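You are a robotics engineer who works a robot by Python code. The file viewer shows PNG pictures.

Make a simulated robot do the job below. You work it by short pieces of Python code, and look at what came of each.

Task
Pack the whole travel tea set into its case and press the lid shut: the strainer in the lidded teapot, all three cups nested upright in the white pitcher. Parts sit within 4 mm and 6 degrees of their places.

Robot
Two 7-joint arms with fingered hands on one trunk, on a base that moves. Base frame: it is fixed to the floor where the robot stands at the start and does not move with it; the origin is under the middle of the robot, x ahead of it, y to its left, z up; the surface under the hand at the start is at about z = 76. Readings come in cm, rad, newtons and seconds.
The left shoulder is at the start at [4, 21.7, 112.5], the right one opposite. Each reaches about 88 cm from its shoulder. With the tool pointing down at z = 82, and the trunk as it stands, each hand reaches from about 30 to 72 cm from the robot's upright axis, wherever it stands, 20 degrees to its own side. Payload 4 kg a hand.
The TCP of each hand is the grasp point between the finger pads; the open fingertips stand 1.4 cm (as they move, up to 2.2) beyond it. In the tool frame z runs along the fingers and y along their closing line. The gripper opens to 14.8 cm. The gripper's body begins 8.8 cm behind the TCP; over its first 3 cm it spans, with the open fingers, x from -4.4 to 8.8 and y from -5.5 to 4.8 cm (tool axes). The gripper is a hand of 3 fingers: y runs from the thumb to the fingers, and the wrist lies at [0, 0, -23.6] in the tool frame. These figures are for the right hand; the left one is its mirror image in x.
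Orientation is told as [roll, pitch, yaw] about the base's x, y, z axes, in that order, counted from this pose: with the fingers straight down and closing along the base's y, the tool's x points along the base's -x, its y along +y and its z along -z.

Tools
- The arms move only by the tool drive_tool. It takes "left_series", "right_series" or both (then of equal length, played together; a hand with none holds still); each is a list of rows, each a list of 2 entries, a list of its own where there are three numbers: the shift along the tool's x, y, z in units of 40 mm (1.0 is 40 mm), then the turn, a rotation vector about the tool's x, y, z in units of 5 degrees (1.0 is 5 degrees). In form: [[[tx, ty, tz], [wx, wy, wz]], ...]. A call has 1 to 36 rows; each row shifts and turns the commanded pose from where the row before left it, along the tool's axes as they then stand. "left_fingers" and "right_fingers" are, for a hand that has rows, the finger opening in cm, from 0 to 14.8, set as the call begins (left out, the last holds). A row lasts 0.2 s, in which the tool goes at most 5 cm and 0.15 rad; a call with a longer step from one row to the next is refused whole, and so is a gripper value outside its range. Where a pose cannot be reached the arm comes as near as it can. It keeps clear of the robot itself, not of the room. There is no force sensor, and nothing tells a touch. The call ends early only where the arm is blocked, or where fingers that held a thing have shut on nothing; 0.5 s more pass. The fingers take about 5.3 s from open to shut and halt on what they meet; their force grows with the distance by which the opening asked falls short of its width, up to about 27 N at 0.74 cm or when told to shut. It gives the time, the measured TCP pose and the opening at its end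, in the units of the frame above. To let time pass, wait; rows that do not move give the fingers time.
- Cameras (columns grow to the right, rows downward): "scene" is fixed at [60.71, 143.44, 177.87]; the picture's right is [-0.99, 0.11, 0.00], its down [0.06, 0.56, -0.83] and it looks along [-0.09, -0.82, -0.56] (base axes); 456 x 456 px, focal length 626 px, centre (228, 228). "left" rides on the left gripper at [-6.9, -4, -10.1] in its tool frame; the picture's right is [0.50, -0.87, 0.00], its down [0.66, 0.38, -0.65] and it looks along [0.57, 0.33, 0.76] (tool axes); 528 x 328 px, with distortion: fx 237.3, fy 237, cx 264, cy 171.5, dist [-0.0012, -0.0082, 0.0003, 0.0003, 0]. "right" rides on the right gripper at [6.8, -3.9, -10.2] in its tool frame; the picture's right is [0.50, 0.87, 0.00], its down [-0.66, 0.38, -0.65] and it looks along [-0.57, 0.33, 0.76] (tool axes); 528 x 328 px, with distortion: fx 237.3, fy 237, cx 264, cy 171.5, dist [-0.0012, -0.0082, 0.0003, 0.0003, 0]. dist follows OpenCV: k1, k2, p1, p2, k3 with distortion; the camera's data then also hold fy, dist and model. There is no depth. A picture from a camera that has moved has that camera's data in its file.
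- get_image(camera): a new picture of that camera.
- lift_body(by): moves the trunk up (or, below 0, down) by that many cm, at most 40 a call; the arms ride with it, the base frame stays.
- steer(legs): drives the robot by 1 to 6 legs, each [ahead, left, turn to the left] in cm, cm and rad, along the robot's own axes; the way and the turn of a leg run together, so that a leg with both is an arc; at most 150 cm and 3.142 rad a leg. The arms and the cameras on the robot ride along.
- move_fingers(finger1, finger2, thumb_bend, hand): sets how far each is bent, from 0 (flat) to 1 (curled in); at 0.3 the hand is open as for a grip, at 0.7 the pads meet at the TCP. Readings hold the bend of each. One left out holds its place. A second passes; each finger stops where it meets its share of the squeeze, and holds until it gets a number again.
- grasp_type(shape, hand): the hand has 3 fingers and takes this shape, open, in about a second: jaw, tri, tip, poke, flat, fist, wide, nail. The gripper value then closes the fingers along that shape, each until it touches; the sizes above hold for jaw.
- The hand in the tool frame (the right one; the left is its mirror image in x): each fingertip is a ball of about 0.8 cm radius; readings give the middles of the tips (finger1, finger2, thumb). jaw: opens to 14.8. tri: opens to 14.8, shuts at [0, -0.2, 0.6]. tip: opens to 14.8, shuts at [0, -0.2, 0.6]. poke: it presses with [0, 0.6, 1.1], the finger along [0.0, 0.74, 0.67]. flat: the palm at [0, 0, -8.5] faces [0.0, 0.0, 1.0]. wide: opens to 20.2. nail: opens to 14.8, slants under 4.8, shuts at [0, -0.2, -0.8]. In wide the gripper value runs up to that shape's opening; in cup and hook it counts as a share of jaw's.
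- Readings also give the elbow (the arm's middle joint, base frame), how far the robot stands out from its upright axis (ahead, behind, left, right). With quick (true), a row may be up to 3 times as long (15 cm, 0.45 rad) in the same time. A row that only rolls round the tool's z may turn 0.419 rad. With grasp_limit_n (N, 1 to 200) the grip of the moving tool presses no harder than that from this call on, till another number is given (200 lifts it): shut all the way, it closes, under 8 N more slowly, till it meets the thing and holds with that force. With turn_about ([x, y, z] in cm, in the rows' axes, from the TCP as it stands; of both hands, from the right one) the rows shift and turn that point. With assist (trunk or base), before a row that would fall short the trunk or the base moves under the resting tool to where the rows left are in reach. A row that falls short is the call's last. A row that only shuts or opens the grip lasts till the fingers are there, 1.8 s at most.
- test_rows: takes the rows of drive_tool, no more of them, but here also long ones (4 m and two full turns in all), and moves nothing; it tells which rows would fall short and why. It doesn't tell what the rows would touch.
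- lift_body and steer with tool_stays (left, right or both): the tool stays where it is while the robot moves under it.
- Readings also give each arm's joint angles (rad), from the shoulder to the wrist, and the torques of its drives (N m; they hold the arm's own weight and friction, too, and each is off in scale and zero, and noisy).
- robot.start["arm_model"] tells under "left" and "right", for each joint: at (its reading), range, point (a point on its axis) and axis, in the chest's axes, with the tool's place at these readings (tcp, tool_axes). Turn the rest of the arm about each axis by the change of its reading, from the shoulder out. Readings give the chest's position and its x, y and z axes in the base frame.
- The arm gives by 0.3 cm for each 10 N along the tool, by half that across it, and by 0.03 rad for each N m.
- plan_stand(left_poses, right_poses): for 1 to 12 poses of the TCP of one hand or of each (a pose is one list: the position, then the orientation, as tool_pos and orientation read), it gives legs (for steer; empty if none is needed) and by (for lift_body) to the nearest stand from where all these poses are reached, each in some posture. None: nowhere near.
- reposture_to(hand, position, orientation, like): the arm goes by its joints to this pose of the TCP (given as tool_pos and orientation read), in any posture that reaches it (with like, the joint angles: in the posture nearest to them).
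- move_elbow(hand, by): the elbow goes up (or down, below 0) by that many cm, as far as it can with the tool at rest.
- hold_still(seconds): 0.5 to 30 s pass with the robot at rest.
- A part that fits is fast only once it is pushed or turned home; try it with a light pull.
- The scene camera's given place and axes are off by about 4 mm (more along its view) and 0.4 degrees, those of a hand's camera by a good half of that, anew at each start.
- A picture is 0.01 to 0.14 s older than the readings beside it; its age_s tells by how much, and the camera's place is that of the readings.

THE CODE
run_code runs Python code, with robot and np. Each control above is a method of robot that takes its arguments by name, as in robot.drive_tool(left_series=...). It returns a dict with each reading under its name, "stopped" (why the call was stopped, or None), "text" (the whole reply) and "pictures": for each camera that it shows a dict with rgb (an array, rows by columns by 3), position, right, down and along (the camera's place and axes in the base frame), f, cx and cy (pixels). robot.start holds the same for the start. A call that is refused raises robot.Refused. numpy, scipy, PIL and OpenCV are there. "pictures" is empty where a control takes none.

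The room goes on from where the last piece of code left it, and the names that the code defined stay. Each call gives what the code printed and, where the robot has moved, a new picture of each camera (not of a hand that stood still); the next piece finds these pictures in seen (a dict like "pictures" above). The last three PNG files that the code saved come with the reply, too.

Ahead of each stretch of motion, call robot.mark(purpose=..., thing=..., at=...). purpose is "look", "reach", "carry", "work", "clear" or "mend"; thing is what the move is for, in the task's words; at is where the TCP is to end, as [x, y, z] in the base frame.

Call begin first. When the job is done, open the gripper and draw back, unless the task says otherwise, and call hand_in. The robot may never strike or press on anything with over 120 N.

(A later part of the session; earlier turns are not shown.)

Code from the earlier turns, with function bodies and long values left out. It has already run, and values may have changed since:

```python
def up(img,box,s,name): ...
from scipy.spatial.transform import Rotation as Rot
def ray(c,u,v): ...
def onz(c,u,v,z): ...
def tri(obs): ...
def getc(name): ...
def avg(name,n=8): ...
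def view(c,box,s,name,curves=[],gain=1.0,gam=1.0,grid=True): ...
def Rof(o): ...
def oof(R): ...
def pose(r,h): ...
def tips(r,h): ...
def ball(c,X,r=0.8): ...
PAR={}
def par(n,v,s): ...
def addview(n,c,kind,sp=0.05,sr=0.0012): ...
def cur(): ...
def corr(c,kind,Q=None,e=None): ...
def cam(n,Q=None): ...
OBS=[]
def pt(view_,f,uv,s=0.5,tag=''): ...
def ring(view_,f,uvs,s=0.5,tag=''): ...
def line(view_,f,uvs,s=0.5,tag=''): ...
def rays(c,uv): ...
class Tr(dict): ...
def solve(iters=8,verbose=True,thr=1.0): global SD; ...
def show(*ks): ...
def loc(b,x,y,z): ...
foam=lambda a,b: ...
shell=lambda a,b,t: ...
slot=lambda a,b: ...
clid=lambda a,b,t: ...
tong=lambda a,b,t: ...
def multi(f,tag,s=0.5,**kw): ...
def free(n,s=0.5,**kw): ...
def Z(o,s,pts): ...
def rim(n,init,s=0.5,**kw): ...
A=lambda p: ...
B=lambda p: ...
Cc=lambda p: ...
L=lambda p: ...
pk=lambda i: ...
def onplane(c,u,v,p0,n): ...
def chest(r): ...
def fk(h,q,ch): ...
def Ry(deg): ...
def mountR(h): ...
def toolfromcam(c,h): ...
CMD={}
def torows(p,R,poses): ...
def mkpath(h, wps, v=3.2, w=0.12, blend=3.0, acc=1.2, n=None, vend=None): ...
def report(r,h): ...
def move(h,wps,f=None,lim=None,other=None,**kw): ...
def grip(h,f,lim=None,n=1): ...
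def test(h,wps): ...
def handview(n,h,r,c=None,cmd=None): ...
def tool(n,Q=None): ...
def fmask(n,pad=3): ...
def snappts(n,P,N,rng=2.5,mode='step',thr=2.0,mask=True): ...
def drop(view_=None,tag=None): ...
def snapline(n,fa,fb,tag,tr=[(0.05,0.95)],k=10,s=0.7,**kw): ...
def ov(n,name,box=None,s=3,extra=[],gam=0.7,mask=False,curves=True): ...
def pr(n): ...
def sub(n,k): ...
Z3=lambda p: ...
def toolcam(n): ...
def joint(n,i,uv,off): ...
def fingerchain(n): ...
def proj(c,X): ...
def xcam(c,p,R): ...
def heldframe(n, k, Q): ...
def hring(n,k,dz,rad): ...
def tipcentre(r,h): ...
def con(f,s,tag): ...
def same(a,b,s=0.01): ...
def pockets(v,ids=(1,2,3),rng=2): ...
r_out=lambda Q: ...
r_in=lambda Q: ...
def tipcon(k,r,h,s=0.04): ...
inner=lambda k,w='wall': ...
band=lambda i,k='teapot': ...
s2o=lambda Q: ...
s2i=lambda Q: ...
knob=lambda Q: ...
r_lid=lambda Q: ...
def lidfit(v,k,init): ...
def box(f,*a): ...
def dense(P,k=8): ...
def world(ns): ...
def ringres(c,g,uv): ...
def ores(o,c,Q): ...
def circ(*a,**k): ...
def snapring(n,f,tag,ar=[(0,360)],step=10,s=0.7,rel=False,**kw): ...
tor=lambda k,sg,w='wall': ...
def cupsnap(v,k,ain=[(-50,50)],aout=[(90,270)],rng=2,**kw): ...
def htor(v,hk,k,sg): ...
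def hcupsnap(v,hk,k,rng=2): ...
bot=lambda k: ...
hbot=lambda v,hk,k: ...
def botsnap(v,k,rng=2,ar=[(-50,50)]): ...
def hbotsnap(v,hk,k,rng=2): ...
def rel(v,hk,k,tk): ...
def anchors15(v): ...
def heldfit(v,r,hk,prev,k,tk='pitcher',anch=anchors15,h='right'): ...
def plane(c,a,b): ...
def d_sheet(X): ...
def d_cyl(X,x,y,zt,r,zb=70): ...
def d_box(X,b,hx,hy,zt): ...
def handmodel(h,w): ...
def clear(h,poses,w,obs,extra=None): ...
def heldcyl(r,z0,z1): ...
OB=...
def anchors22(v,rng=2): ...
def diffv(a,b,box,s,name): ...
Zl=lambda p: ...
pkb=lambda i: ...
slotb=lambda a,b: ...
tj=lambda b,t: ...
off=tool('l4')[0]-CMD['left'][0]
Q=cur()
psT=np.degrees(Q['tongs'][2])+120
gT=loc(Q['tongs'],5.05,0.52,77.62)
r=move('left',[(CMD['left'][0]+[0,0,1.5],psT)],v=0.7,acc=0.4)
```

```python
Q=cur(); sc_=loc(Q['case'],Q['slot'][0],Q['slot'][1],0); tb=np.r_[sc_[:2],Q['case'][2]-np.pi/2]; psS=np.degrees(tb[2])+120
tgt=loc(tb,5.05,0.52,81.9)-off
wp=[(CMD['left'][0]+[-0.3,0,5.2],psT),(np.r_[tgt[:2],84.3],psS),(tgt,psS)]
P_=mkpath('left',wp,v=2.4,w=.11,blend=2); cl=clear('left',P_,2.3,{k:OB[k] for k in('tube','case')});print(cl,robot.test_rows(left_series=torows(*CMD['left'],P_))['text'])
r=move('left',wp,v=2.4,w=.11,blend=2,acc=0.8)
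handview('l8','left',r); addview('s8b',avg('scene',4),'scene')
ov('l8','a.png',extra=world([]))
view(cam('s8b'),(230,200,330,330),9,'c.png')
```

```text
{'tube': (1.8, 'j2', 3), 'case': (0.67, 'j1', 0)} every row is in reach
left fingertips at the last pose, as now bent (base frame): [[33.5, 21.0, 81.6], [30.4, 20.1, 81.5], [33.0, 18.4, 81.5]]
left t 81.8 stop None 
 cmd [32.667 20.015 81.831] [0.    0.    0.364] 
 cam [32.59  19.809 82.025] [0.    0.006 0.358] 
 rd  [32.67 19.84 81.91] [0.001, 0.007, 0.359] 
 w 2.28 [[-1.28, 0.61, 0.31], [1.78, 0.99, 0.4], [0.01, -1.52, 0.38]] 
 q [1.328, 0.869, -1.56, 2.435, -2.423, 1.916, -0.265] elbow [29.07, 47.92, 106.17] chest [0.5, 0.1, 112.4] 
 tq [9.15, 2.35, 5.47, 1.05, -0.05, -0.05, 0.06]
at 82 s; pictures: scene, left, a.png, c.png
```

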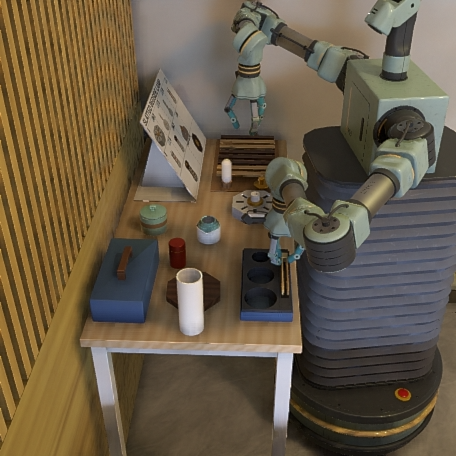

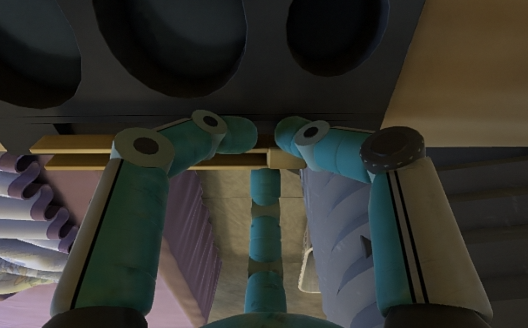

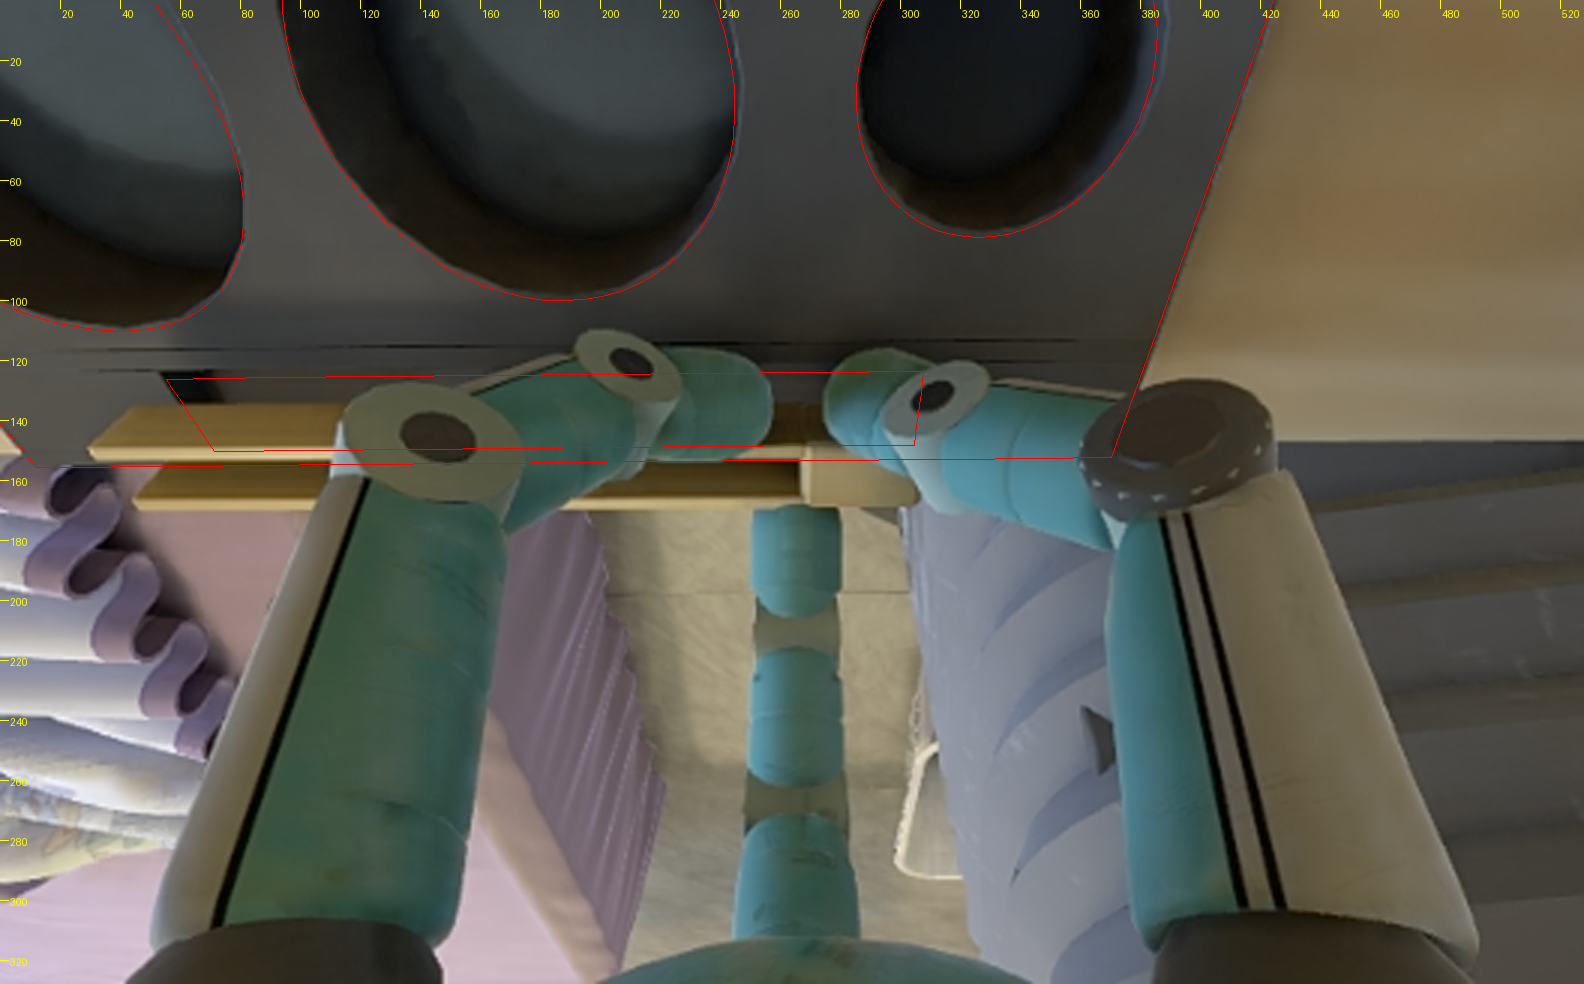

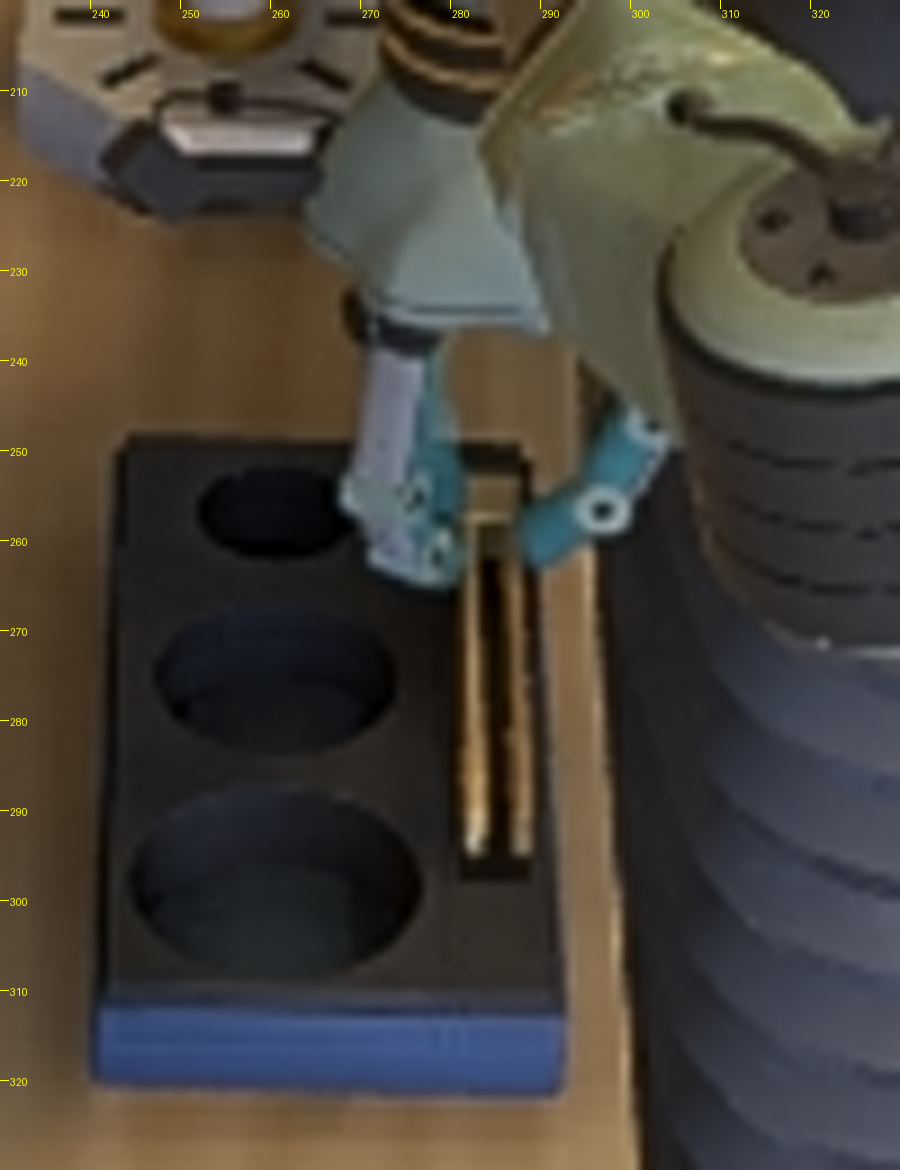

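```python
multi(tong(-1,1,1),'t',l5=(31.5,147.3)); multi(tong(-1,1,0),'t',l5=(46.7,133.5)); multi(tong(-1,-1,1),'t',l5=(47.3,168.3)); multi(tj(1,0),'t',l5=(267.5,132.3)); multi(tong(1,-1,1),'t',l5=(308,167))
multi(slot(1,1),'s++',l8=(52.7,124))
for it in range(2):
    pockets('l5',(1,2)); pockets('l8',rng=3-it); snapline('l8',foam(1,-1),foam(-1,-1),'foam-y',k=20,rng=2,thr=4,mode='step')
    drop('l8','foam-y')
    solve(verbose=False,iters=3)
ov('l8','a.png',(15,105,135,185),13,gam=.5);ov('l8','b.png',(225,105,345,185),13,gam=.5)
view(cam('s8b'),(270,245,300,305),18,'c.png',[dense(box(slot))],gam=.6)
```

```text
at 82 s; pictures: a.png, b.png, c.png
```

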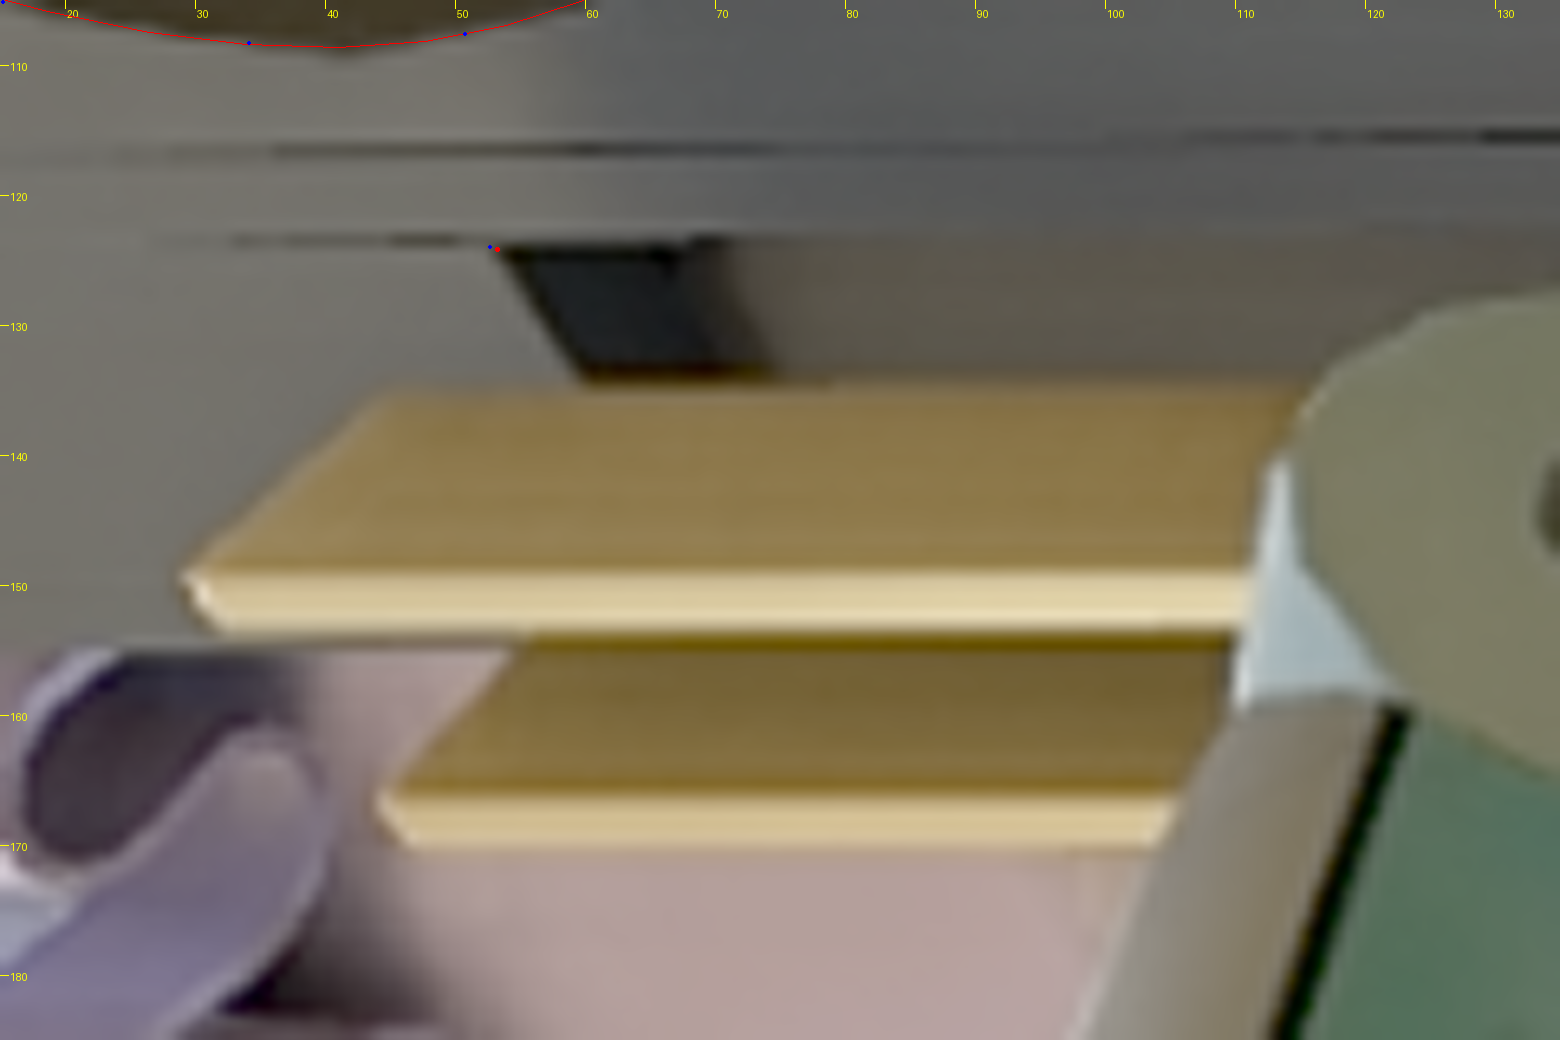

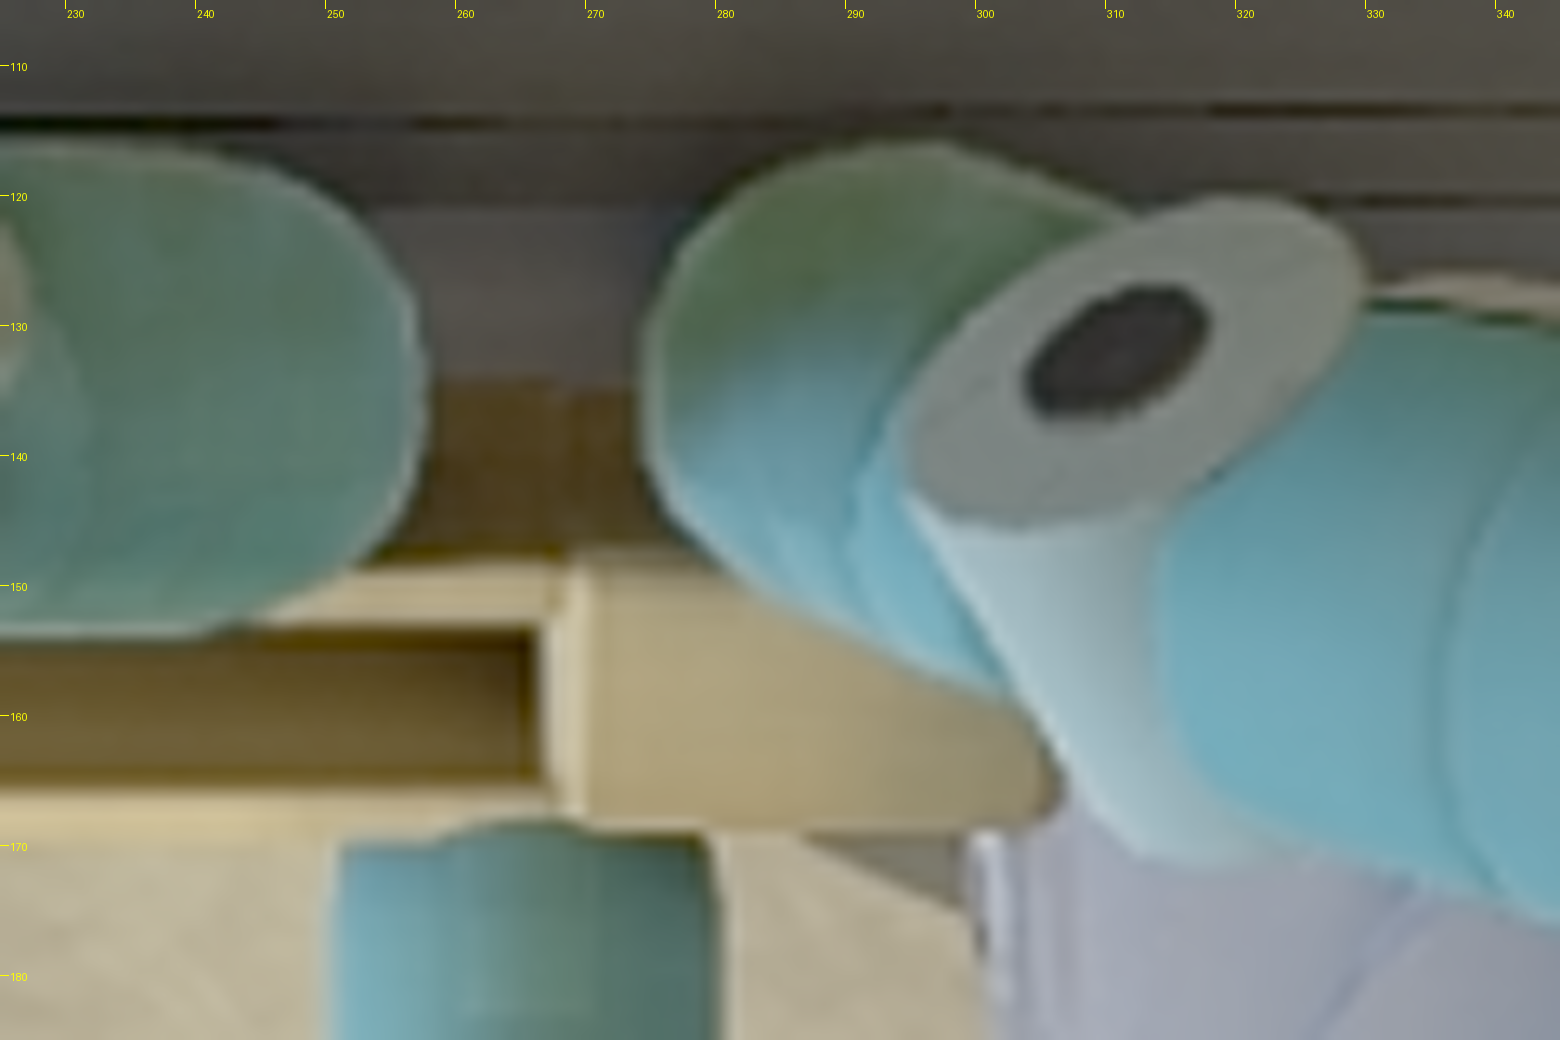

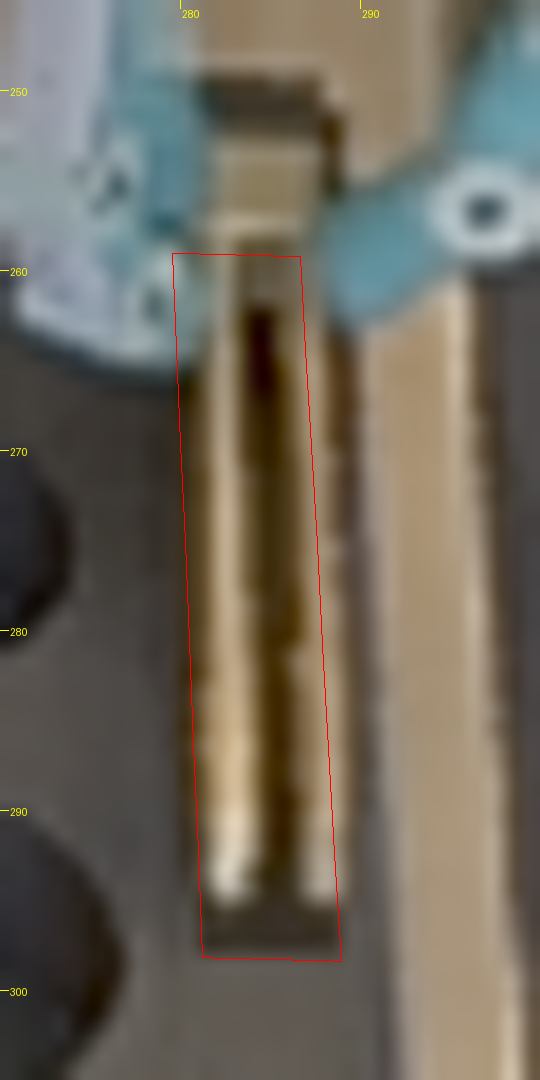

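```python
par('tg8',[tb[0],tb[1],80.3,0,0,tb[2]],np.array([1,1,1,.1,.1,.1]))
def body(k,fl): return lambda Q:Q[k][:3]+Rot.from_euler('xyz',Q[k][3:]).as_matrix()@fl(Q)
T8=lambda a,b,t,k='tg8':body(k,lambda Q:Q['tongd']*[a,b,t]); J8=lambda b,t,k='tg8':body(k,lambda Q:Q['tongd']*[1,b,t]-[Q['tjoint'][0],0,0])
multi(T8(-1,1,1),'t',l8=(28.8,149.1)); multi(T8(-1,1,0),'t',l8=(44.3,135),s8b=(281.7,295.1)); multi(T8(-1,-1,1),'t',l8=(46.3,170.2)); multi(T8(-1,-1,0),'t',s8b=(288.7,295.2))
multi(J8(1,0),'t',l8=(268.3,134.2)); multi(J8(-1,1),'t',l8=(268.2,169.3)); multi(J8(1,1),'t',l8=(268.5,147.8));multi(T8(1,-1,1),'t',l8=(306.8,169),s8b=(287.6,252.6));multi(T8(1,1,1),'t',s8b=(281.6,252.6))
line('l8',lambda Q:(slot(1,1)(Q),slot(1,-1)(Q)),[(100,123.2),(265,120.8),(335,120.4)],.4,'slotedge')
solve(verbose=False,iters=4);show('tg8','m_left','slot','tongd')
Q=cur()
def inc(X):
    b=cur()['case'];c,s=np.cos(b[2]),np.sin(b[2]);d=X-[b[0],b[1],0];return np.array([c*d[0]+s*d[1],-s*d[0]+c*d[1],X[2]])
for a in(1,0,-1):print(inc(T8(a,0,0)(Q))-[Q['slot'][0],Q['slot'][1]-a*Q['tongd'][0],Q['tz'][0]+Q['foam'][2]])
print(np.degrees(Q['tg8'][5]-Q['case'][2]+np.pi/2),tool('l8')[0],tool('l8')[0]-CMD['left'][0])
for o in OBS:
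    if o[1] in('l8','s8b'):print(o[1],o[5],ores(o,cam(o[1]),Q)[:6])
```

```text
tg8 [32.806 24.982 80.311  0.035  0.005 -1.742] +- [0.044 0.037 0.078 0.016 0.006 0.005]
m_left [-0.052  0.25   0.537 -0.    -0.002  0.003] +- [0.055 0.06  0.064 0.001 0.001 0.001]
slot [-4.436  0.066  0.928  7.649] +- [0.023 0.03  0.015 0.024]
tongd [7.46  0.749 1.293] +- [0.021 0.007 0.021]
[-0.117  0.055  0.958]
[-0.031  0.054  0.992]
[0.054 0.054 1.026]
-0.6582498669506407 [32.559 19.865 81.952] [-0.108 -0.15   0.121]
l8 s++ [ 0.435 -0.147]
l8 pk1 [ 0.021 -0.179 -0.083 -0.207  0.37   0.739]
l8 pk2 [0.318 0.12  0.019 0.217 0.612 0.201]
l8 pk3 [ 0.595  0.141 -0.016 -0.181  0.348  0.464]
l8 t [0.008 0.083]
l8 t [0.429 0.165]
s8b t [ 0.167 -0.662]
l8 t [-0.254 -0.314]
s8b t [-0.505 -0.381]
l8 t [-0.232  0.092]
l8 t [-0.047 -0.259]
l8 t [0.075 0.415]
l8 t [-0.051 -0.09 ]
s8b t [-0.474  0.329]
s8b t [-0.344 -0.015]
l8 slotedge [ 0.034 -0.559 -0.284]
at 82 s; pictures: none, as the robot has not moved
```

```python
def cvec(x,y,z=0): b=cur()['case'][2]; return np.array([np.cos(b)*x-np.sin(b)*y,np.sin(b)*x+np.cos(b)*y,z])
p0=CMD['left'][0]+cvec(0.09,-0.05,-0.5); p1=p0+[0,0,-0.85]
r=move('left',[(p0,psS+0.66),(p1,psS+0.66)],v=0.45,acc=0.3)
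handview('l9','left',r)
diffv('l8','l9',(0,100,330,190),3,'a.png')
view(corr(avg('scene',4),'scene'),(260,245,305,305),14,'c.png',[dense(box(slot))],gam=.6)
```

```text
left t 82.9 stop None 
 cmd [32.748 19.952 80.481] [0.    0.    0.375] 
 cam [32.528 19.813 80.864] [-0.002  0.003  0.376] 
 rd  [32.52 19.69 80.86] [-0.002, 0.001, 0.377] 
 w 2.26 [[-1.22, 0.63, 0.44], [1.63, 1.01, 0.51], [0.01, -1.52, 0.38]] 
 q [1.3, 0.869, -1.574, 2.429, -2.457, 1.901, -0.244] elbow [28.99, 47.74, 105.79] chest [0.41, 0.07, 112.45] 
 tq [8.77, 1.75, 5.25, 0.46, -0.1, -0.08, -0.12]
at 83 s; pictures: scene, left, a.png, c.png
```

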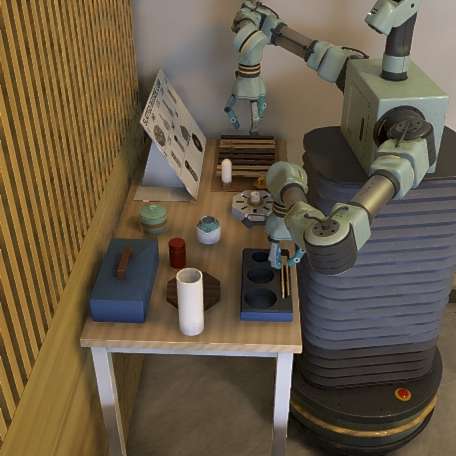

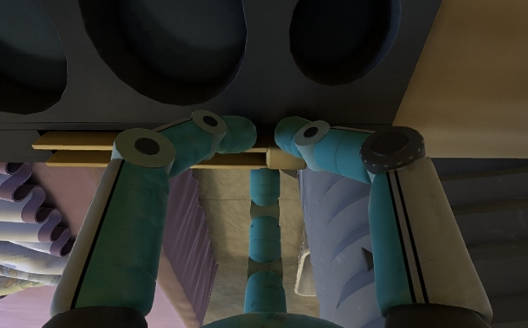

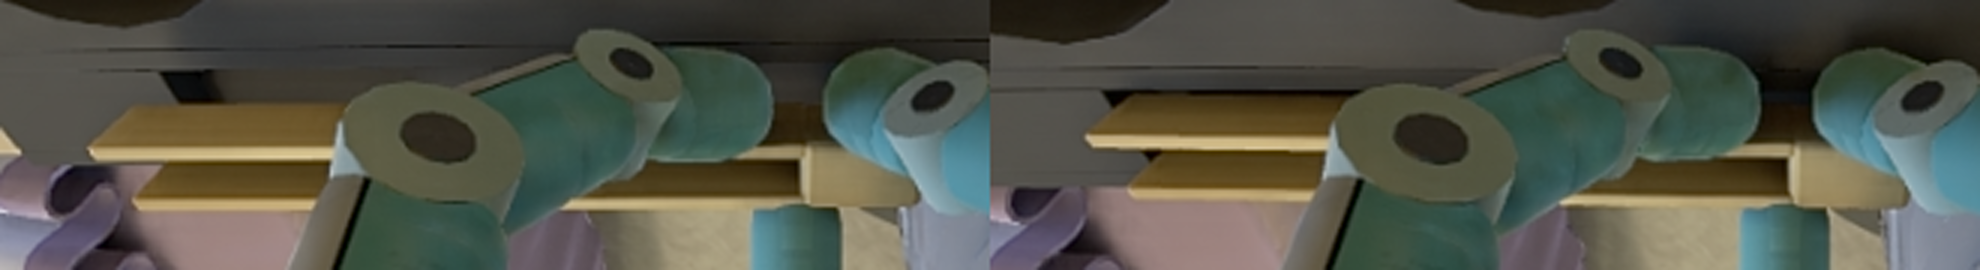

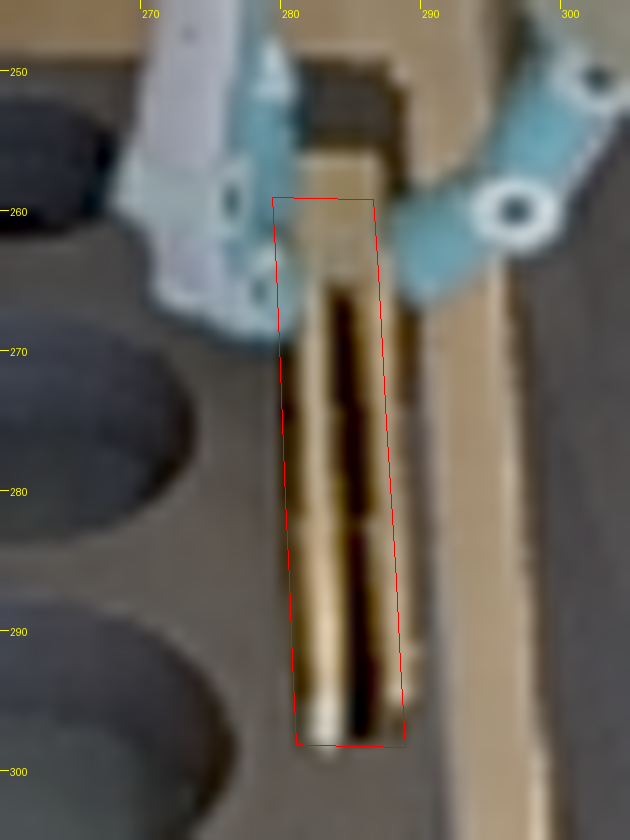

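```python
addview('s9b',avg('scene',4),'scene')
for it in range(2):
    pockets('l9',rng=3-it); solve(verbose=False,iters=3)
print(tool('l9')[0],tool('l9')[0]-CMD['left'][0]);show('v_l9')
ov('l9','a.png',(15,105,135,185),13,gam=.5,extra=[dense(box(slot))]);ov('l9','b.png',(225,105,345,185),13,gam=.5,extra=[dense(box(slot))])
```

```text
[32.531 19.81  80.854] [-0.217 -0.141  0.372]
v_l9 [ 0.007  0.048 -0.009  0.001  0.    -0.001] +- [0.042 0.042 0.037 0.001 0.001 0.001]
at 83 s; pictures: a.png, b.png
```

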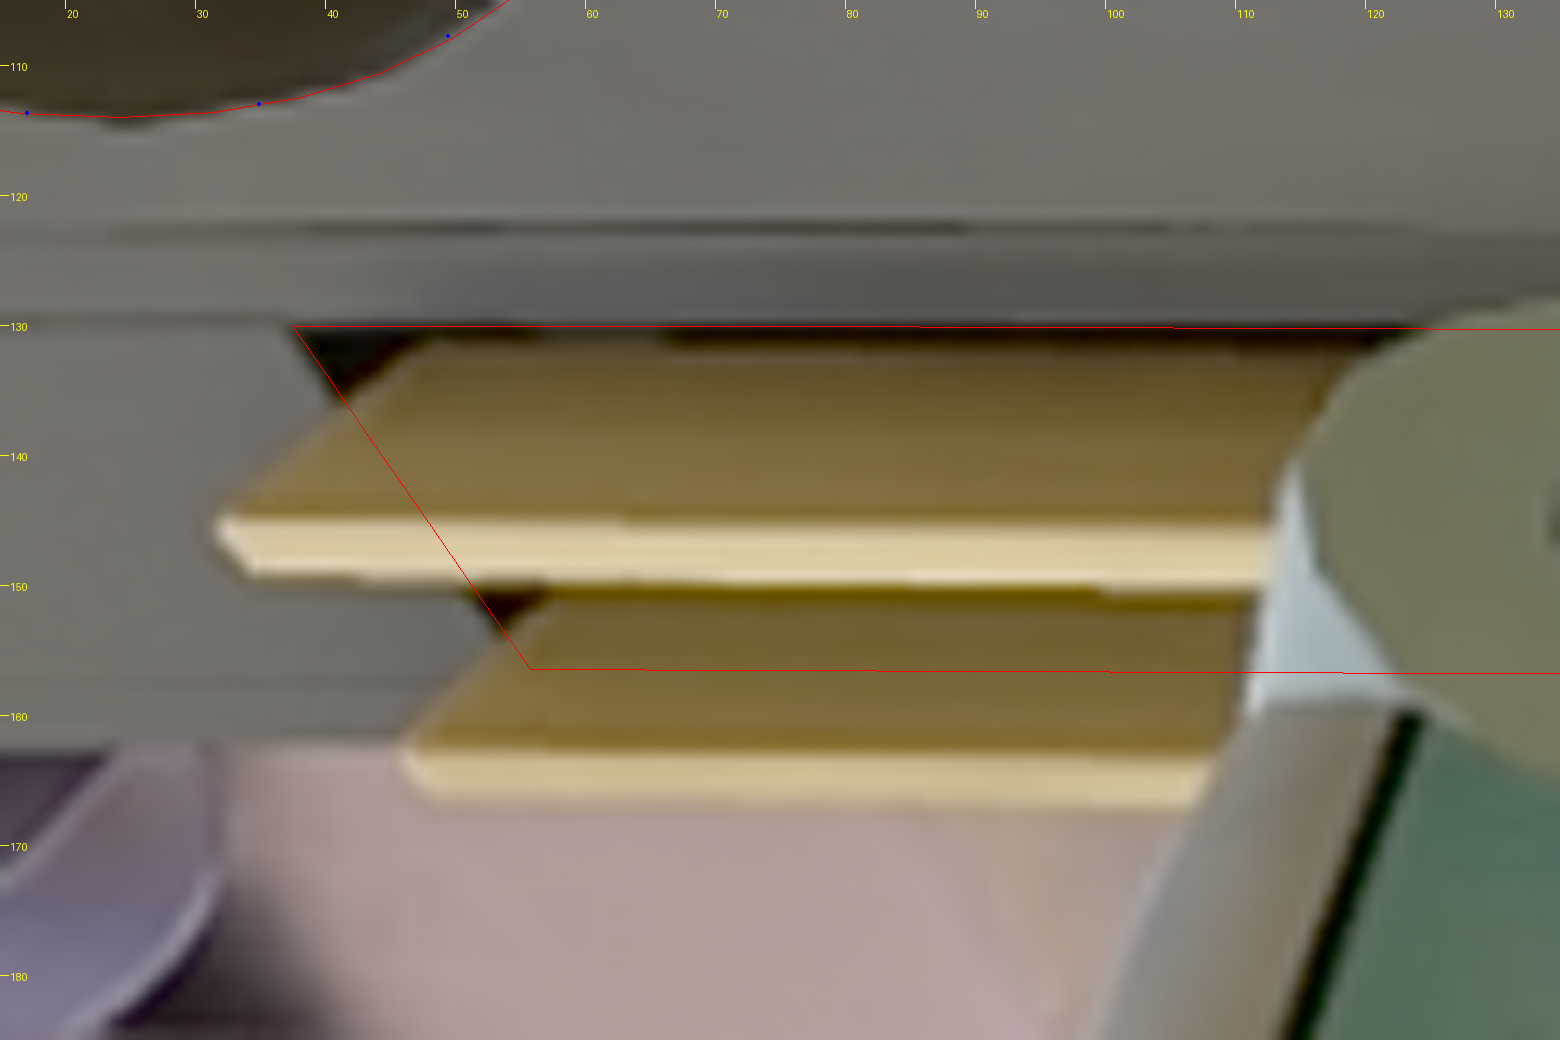

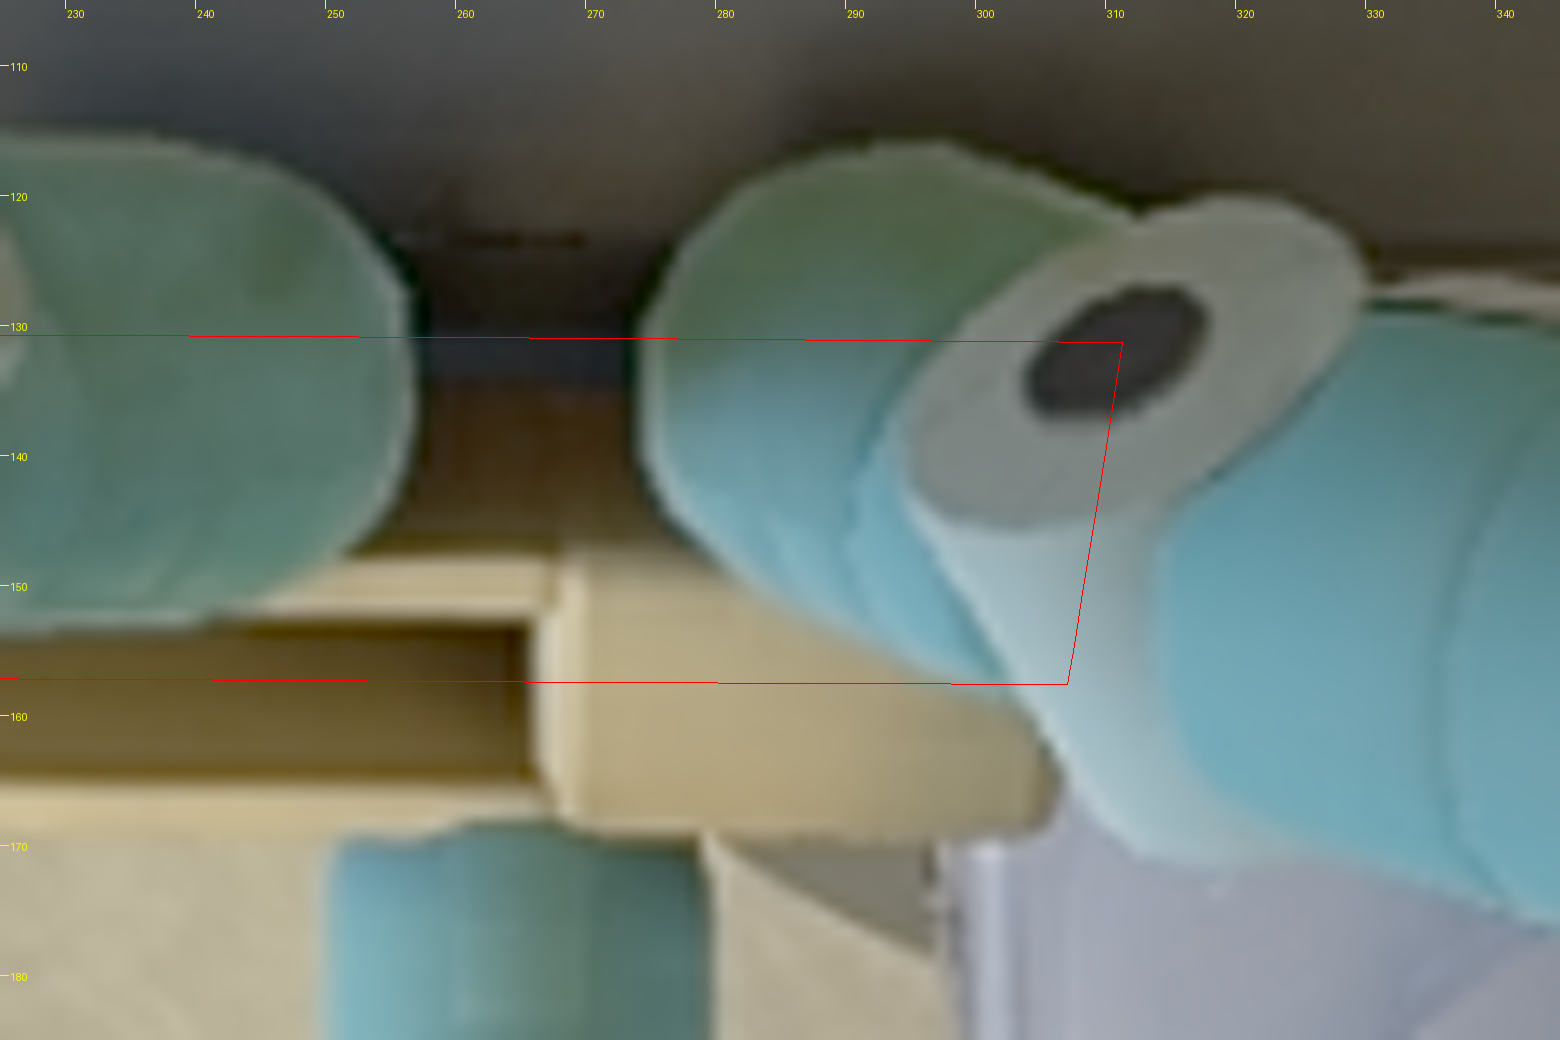

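```python
par('tg9',PAR['tg8'][0]-[0,0,1.1,0,0,0],np.array([1,1,1,.1,.1,.1]));k='tg9'
multi(slot(1,1),'s++',l9=(37,130))
multi(T8(-1,1,1,k),'t',l9=(31.2,145)); multi(T8(-1,1,0,k),'t',l9=(47,131.3)); multi(T8(-1,-1,1,k),'t',l9=(48.3,166.3))
multi(J8(1,0,k),'t',l9=(268,133.9)); multi(J8(-1,1,k),'t',l9=(267.8,169.2)); multi(J8(1,1,k),'t',l9=(268.1,147.4));multi(T8(1,-1,1,k),'t',l9=(306.5,169.4),s9b=(287.6,255.7));multi(T8(1,1,1,k),'t',s9b=(281.6,255.7))
line('l9',lambda Q:(slot(1,1)(Q),slot(1,-1)(Q)),[(100,129.9),(265,130.5)],.4,'slotedge')
line('l9',lambda Q:(slot(-1,1)(Q),slot(-1,-1)(Q)),[(20,157.3),(45,157.3)],.4,'slotedge')
line('l9',lambda Q:(foam(-1,1)(Q),foam(-1,-1)(Q)),[(20,162.4),(42,162.3)],.4,'foam-x')
line('l9',lambda Q:(slot(-1,1)(Q),slot(1,1)(Q)),[(52,152)],.4,'slotedge')
solve(verbose=False,iters=4);show('tg8','tg9','slot');Q=cur()
for a in(1,0,-1):print(inc(T8(a,0,0,k)(Q))-[Q['slot'][0],Q['slot'][1]-a*Q['tongd'][0],Q['tz'][0]+Q['foam'][2]])
tb9=lambda t:dense(np.array([T8(i,j,t,k)(Q) for i,j in[(1,1),(1,-1),(-1,-1),(-1,1),(1,1)]]))
view(cam('s9b'),(270,245,300,305),18,'c.png',[dense(box(slot)),(tb9(1),'cyan'),(tb9(0),'green')],gam=.6)
```

```text
tg8 [32.795 24.977 80.307  0.036  0.005 -1.742] +- [0.042 0.035 0.077 0.016 0.006 0.005]
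tg9 [32.726 24.938 79.09   0.041 -0.016 -1.73 ] +- [0.043 0.035 0.078 0.016 0.006 0.005]
slot [-4.423  0.075  0.946  7.651] +- [0.015 0.028 0.01  0.022]
[-0.089  0.    -0.11 ]
[-0.09  -0.001 -0.23 ]
[-0.091 -0.002 -0.349]
at 83 s; pictures: c.png
```

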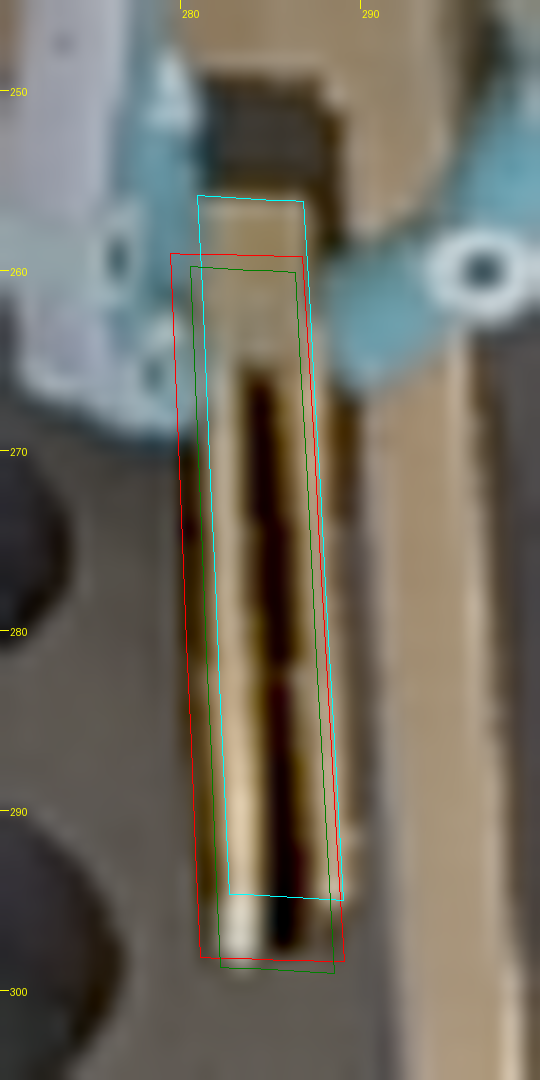

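```python
robot.mark(purpose='clear',thing='tongs',at=[32.6,19.8,80.9])
r=move('left',[(CMD['left'][0]+cvec(0.04,0,0.2),None)],f=3.9,n=4)
handview('l10','left',r); addview('s10b',avg('scene',4),'scene')
for it in range(2):
    pockets('l10',rng=3-it); solve(verbose=False,iters=3)
show('v_l10');Q=cur()
ideal=lambda t:dense(np.array([loc(Q['case'],Q['slot'][0]+i*.745,Q['slot'][1]+j*7.46,Q['tz'][0]+Q['foam'][2]-Q['sdepth'][0]+t*1.3) for i,j in[(1,1),(1,-1),(-1,-1),(-1,1),(1,1)]]))
ov('l10','a.png',(0,90,350,200),5,gam=.5,extra=[dense(box(slot)),(ideal(1),'cyan')])
view(cam('s10b'),(235,240,305,325),12,'c.png',[dense(box(slot)),dense(box(foam)),(ideal(1),'cyan')],gam=.6)
```

```text
left t 84.8 stop None 
 cmd [32.788 19.945 80.681] [0.    0.    0.375] 
 cam [32.684 19.776 80.823] [-0.002  0.001  0.376] 
 rd  [32.56 19.75 80.86] [-0.002, 0.001, 0.377] 
 w 3.98 [[-2.16, 1.32, 0.43], [2.32, 1.34, 0.53], [0.0, -2.69, 0.49]] 
 q [1.302, 0.867, -1.573, 2.426, -2.456, 1.901, -0.246] elbow [29.03, 47.8, 105.55] chest [0.43, 0.08, 112.45] 
 tq [9.36, 1.9, 6.11, 1.38, 0.06, 0.09, 0.0]
v_l10 [ 0.031  0.009  0.012  0.    -0.    -0.001] +- [0.038 0.037 0.034 0.001 0.001 0.001]
at 85 s; pictures: scene, left, a.png, c.png
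```

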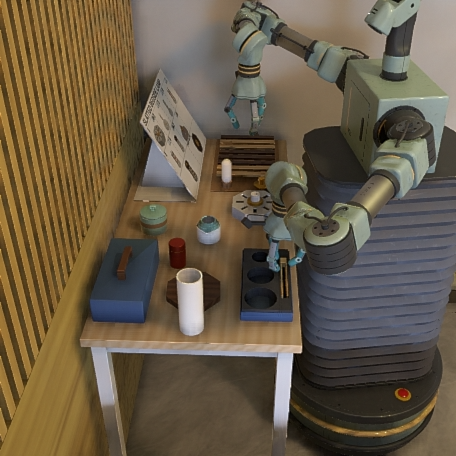

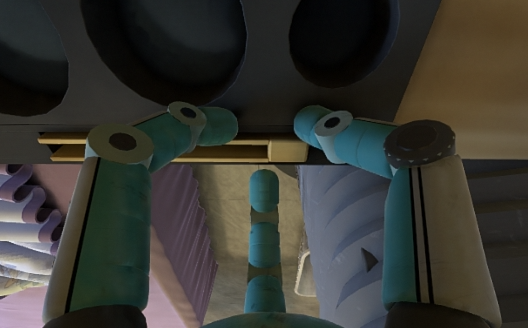

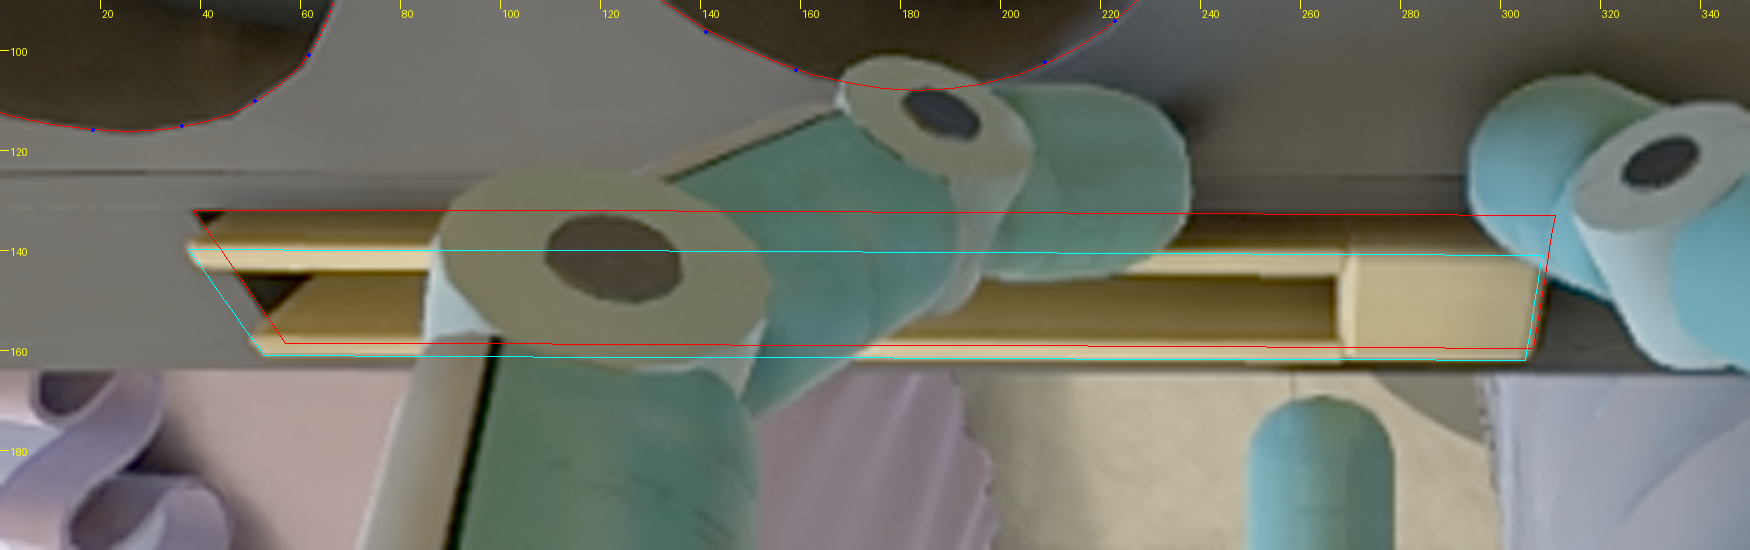

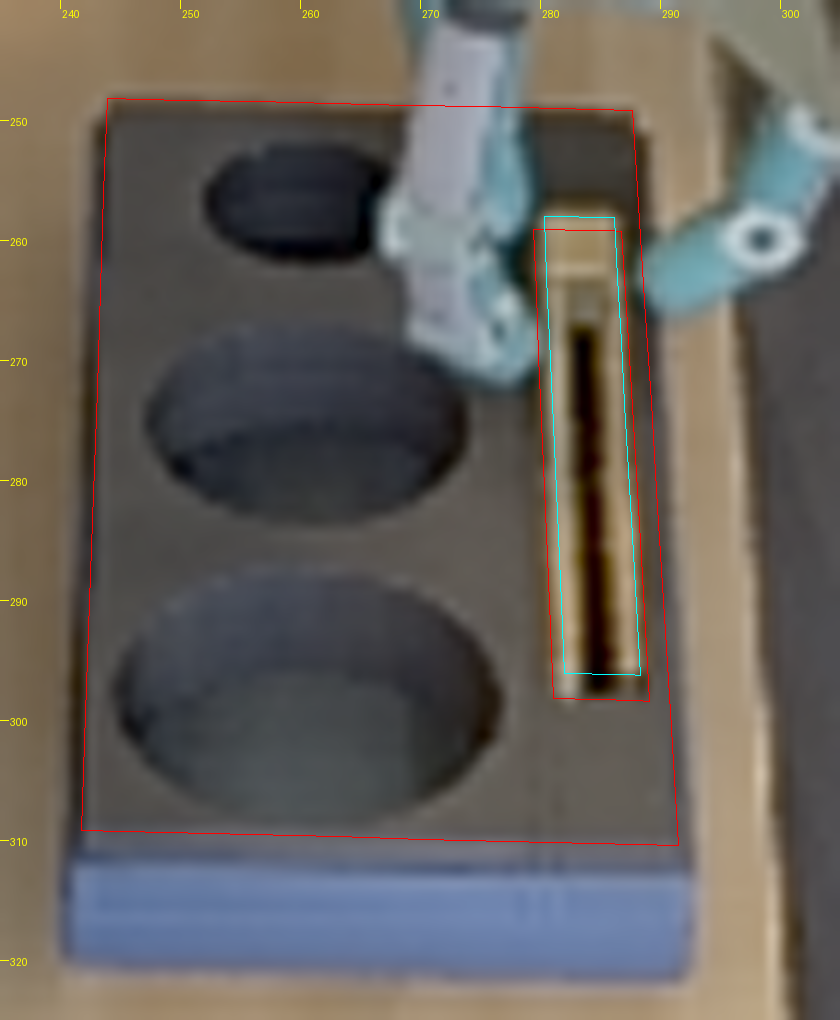

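```python
Q=cur();pc=Q['pitcher'];off=np.array([-0.15,-0.15,0.1])
robot.mark(purpose='reach',thing='white pitcher with the cups',at=[float(pc[0]),float(pc[1]),80.5])
r=move('left',[(CMD['left'][0]+[0,0,6.5],None),(np.r_[pc[:2],88]-off,-11),(np.r_[pc[:2],84.6]-off,-11)],f=8.2,blend=2.5)
handview('l11','left',r)
ov('l11','a.png',extra=world(['pitcher','caddy','cupL2','cupM2']))
```

```text
left t 88.9 stop None 
 cmd [49.493  1.197 84.5  ] [ 0.     0.    -0.192] 
 cam [49.235  1.007 84.686] [ 0.002  0.003 -0.192] 
 rd  [49.22  1.1  84.82] [0.003, 0.001, -0.191] 
 w 8.07 [[-4.2, 2.53, 0.58], [4.2, 2.44, 0.52], [0.05, -4.96, 0.65]] 
 q [1.527, 0.244, -1.632, 1.607, -2.189, 1.813, -0.965] elbow [40.06, 27.46, 110.51] chest [0.52, -0.15, 112.38] 
 tq [13.36, 0.43, 6.99, 0.53, -0.05, -0.14, 0.03]
at 89 s; pictures: scene, left, a.png
```

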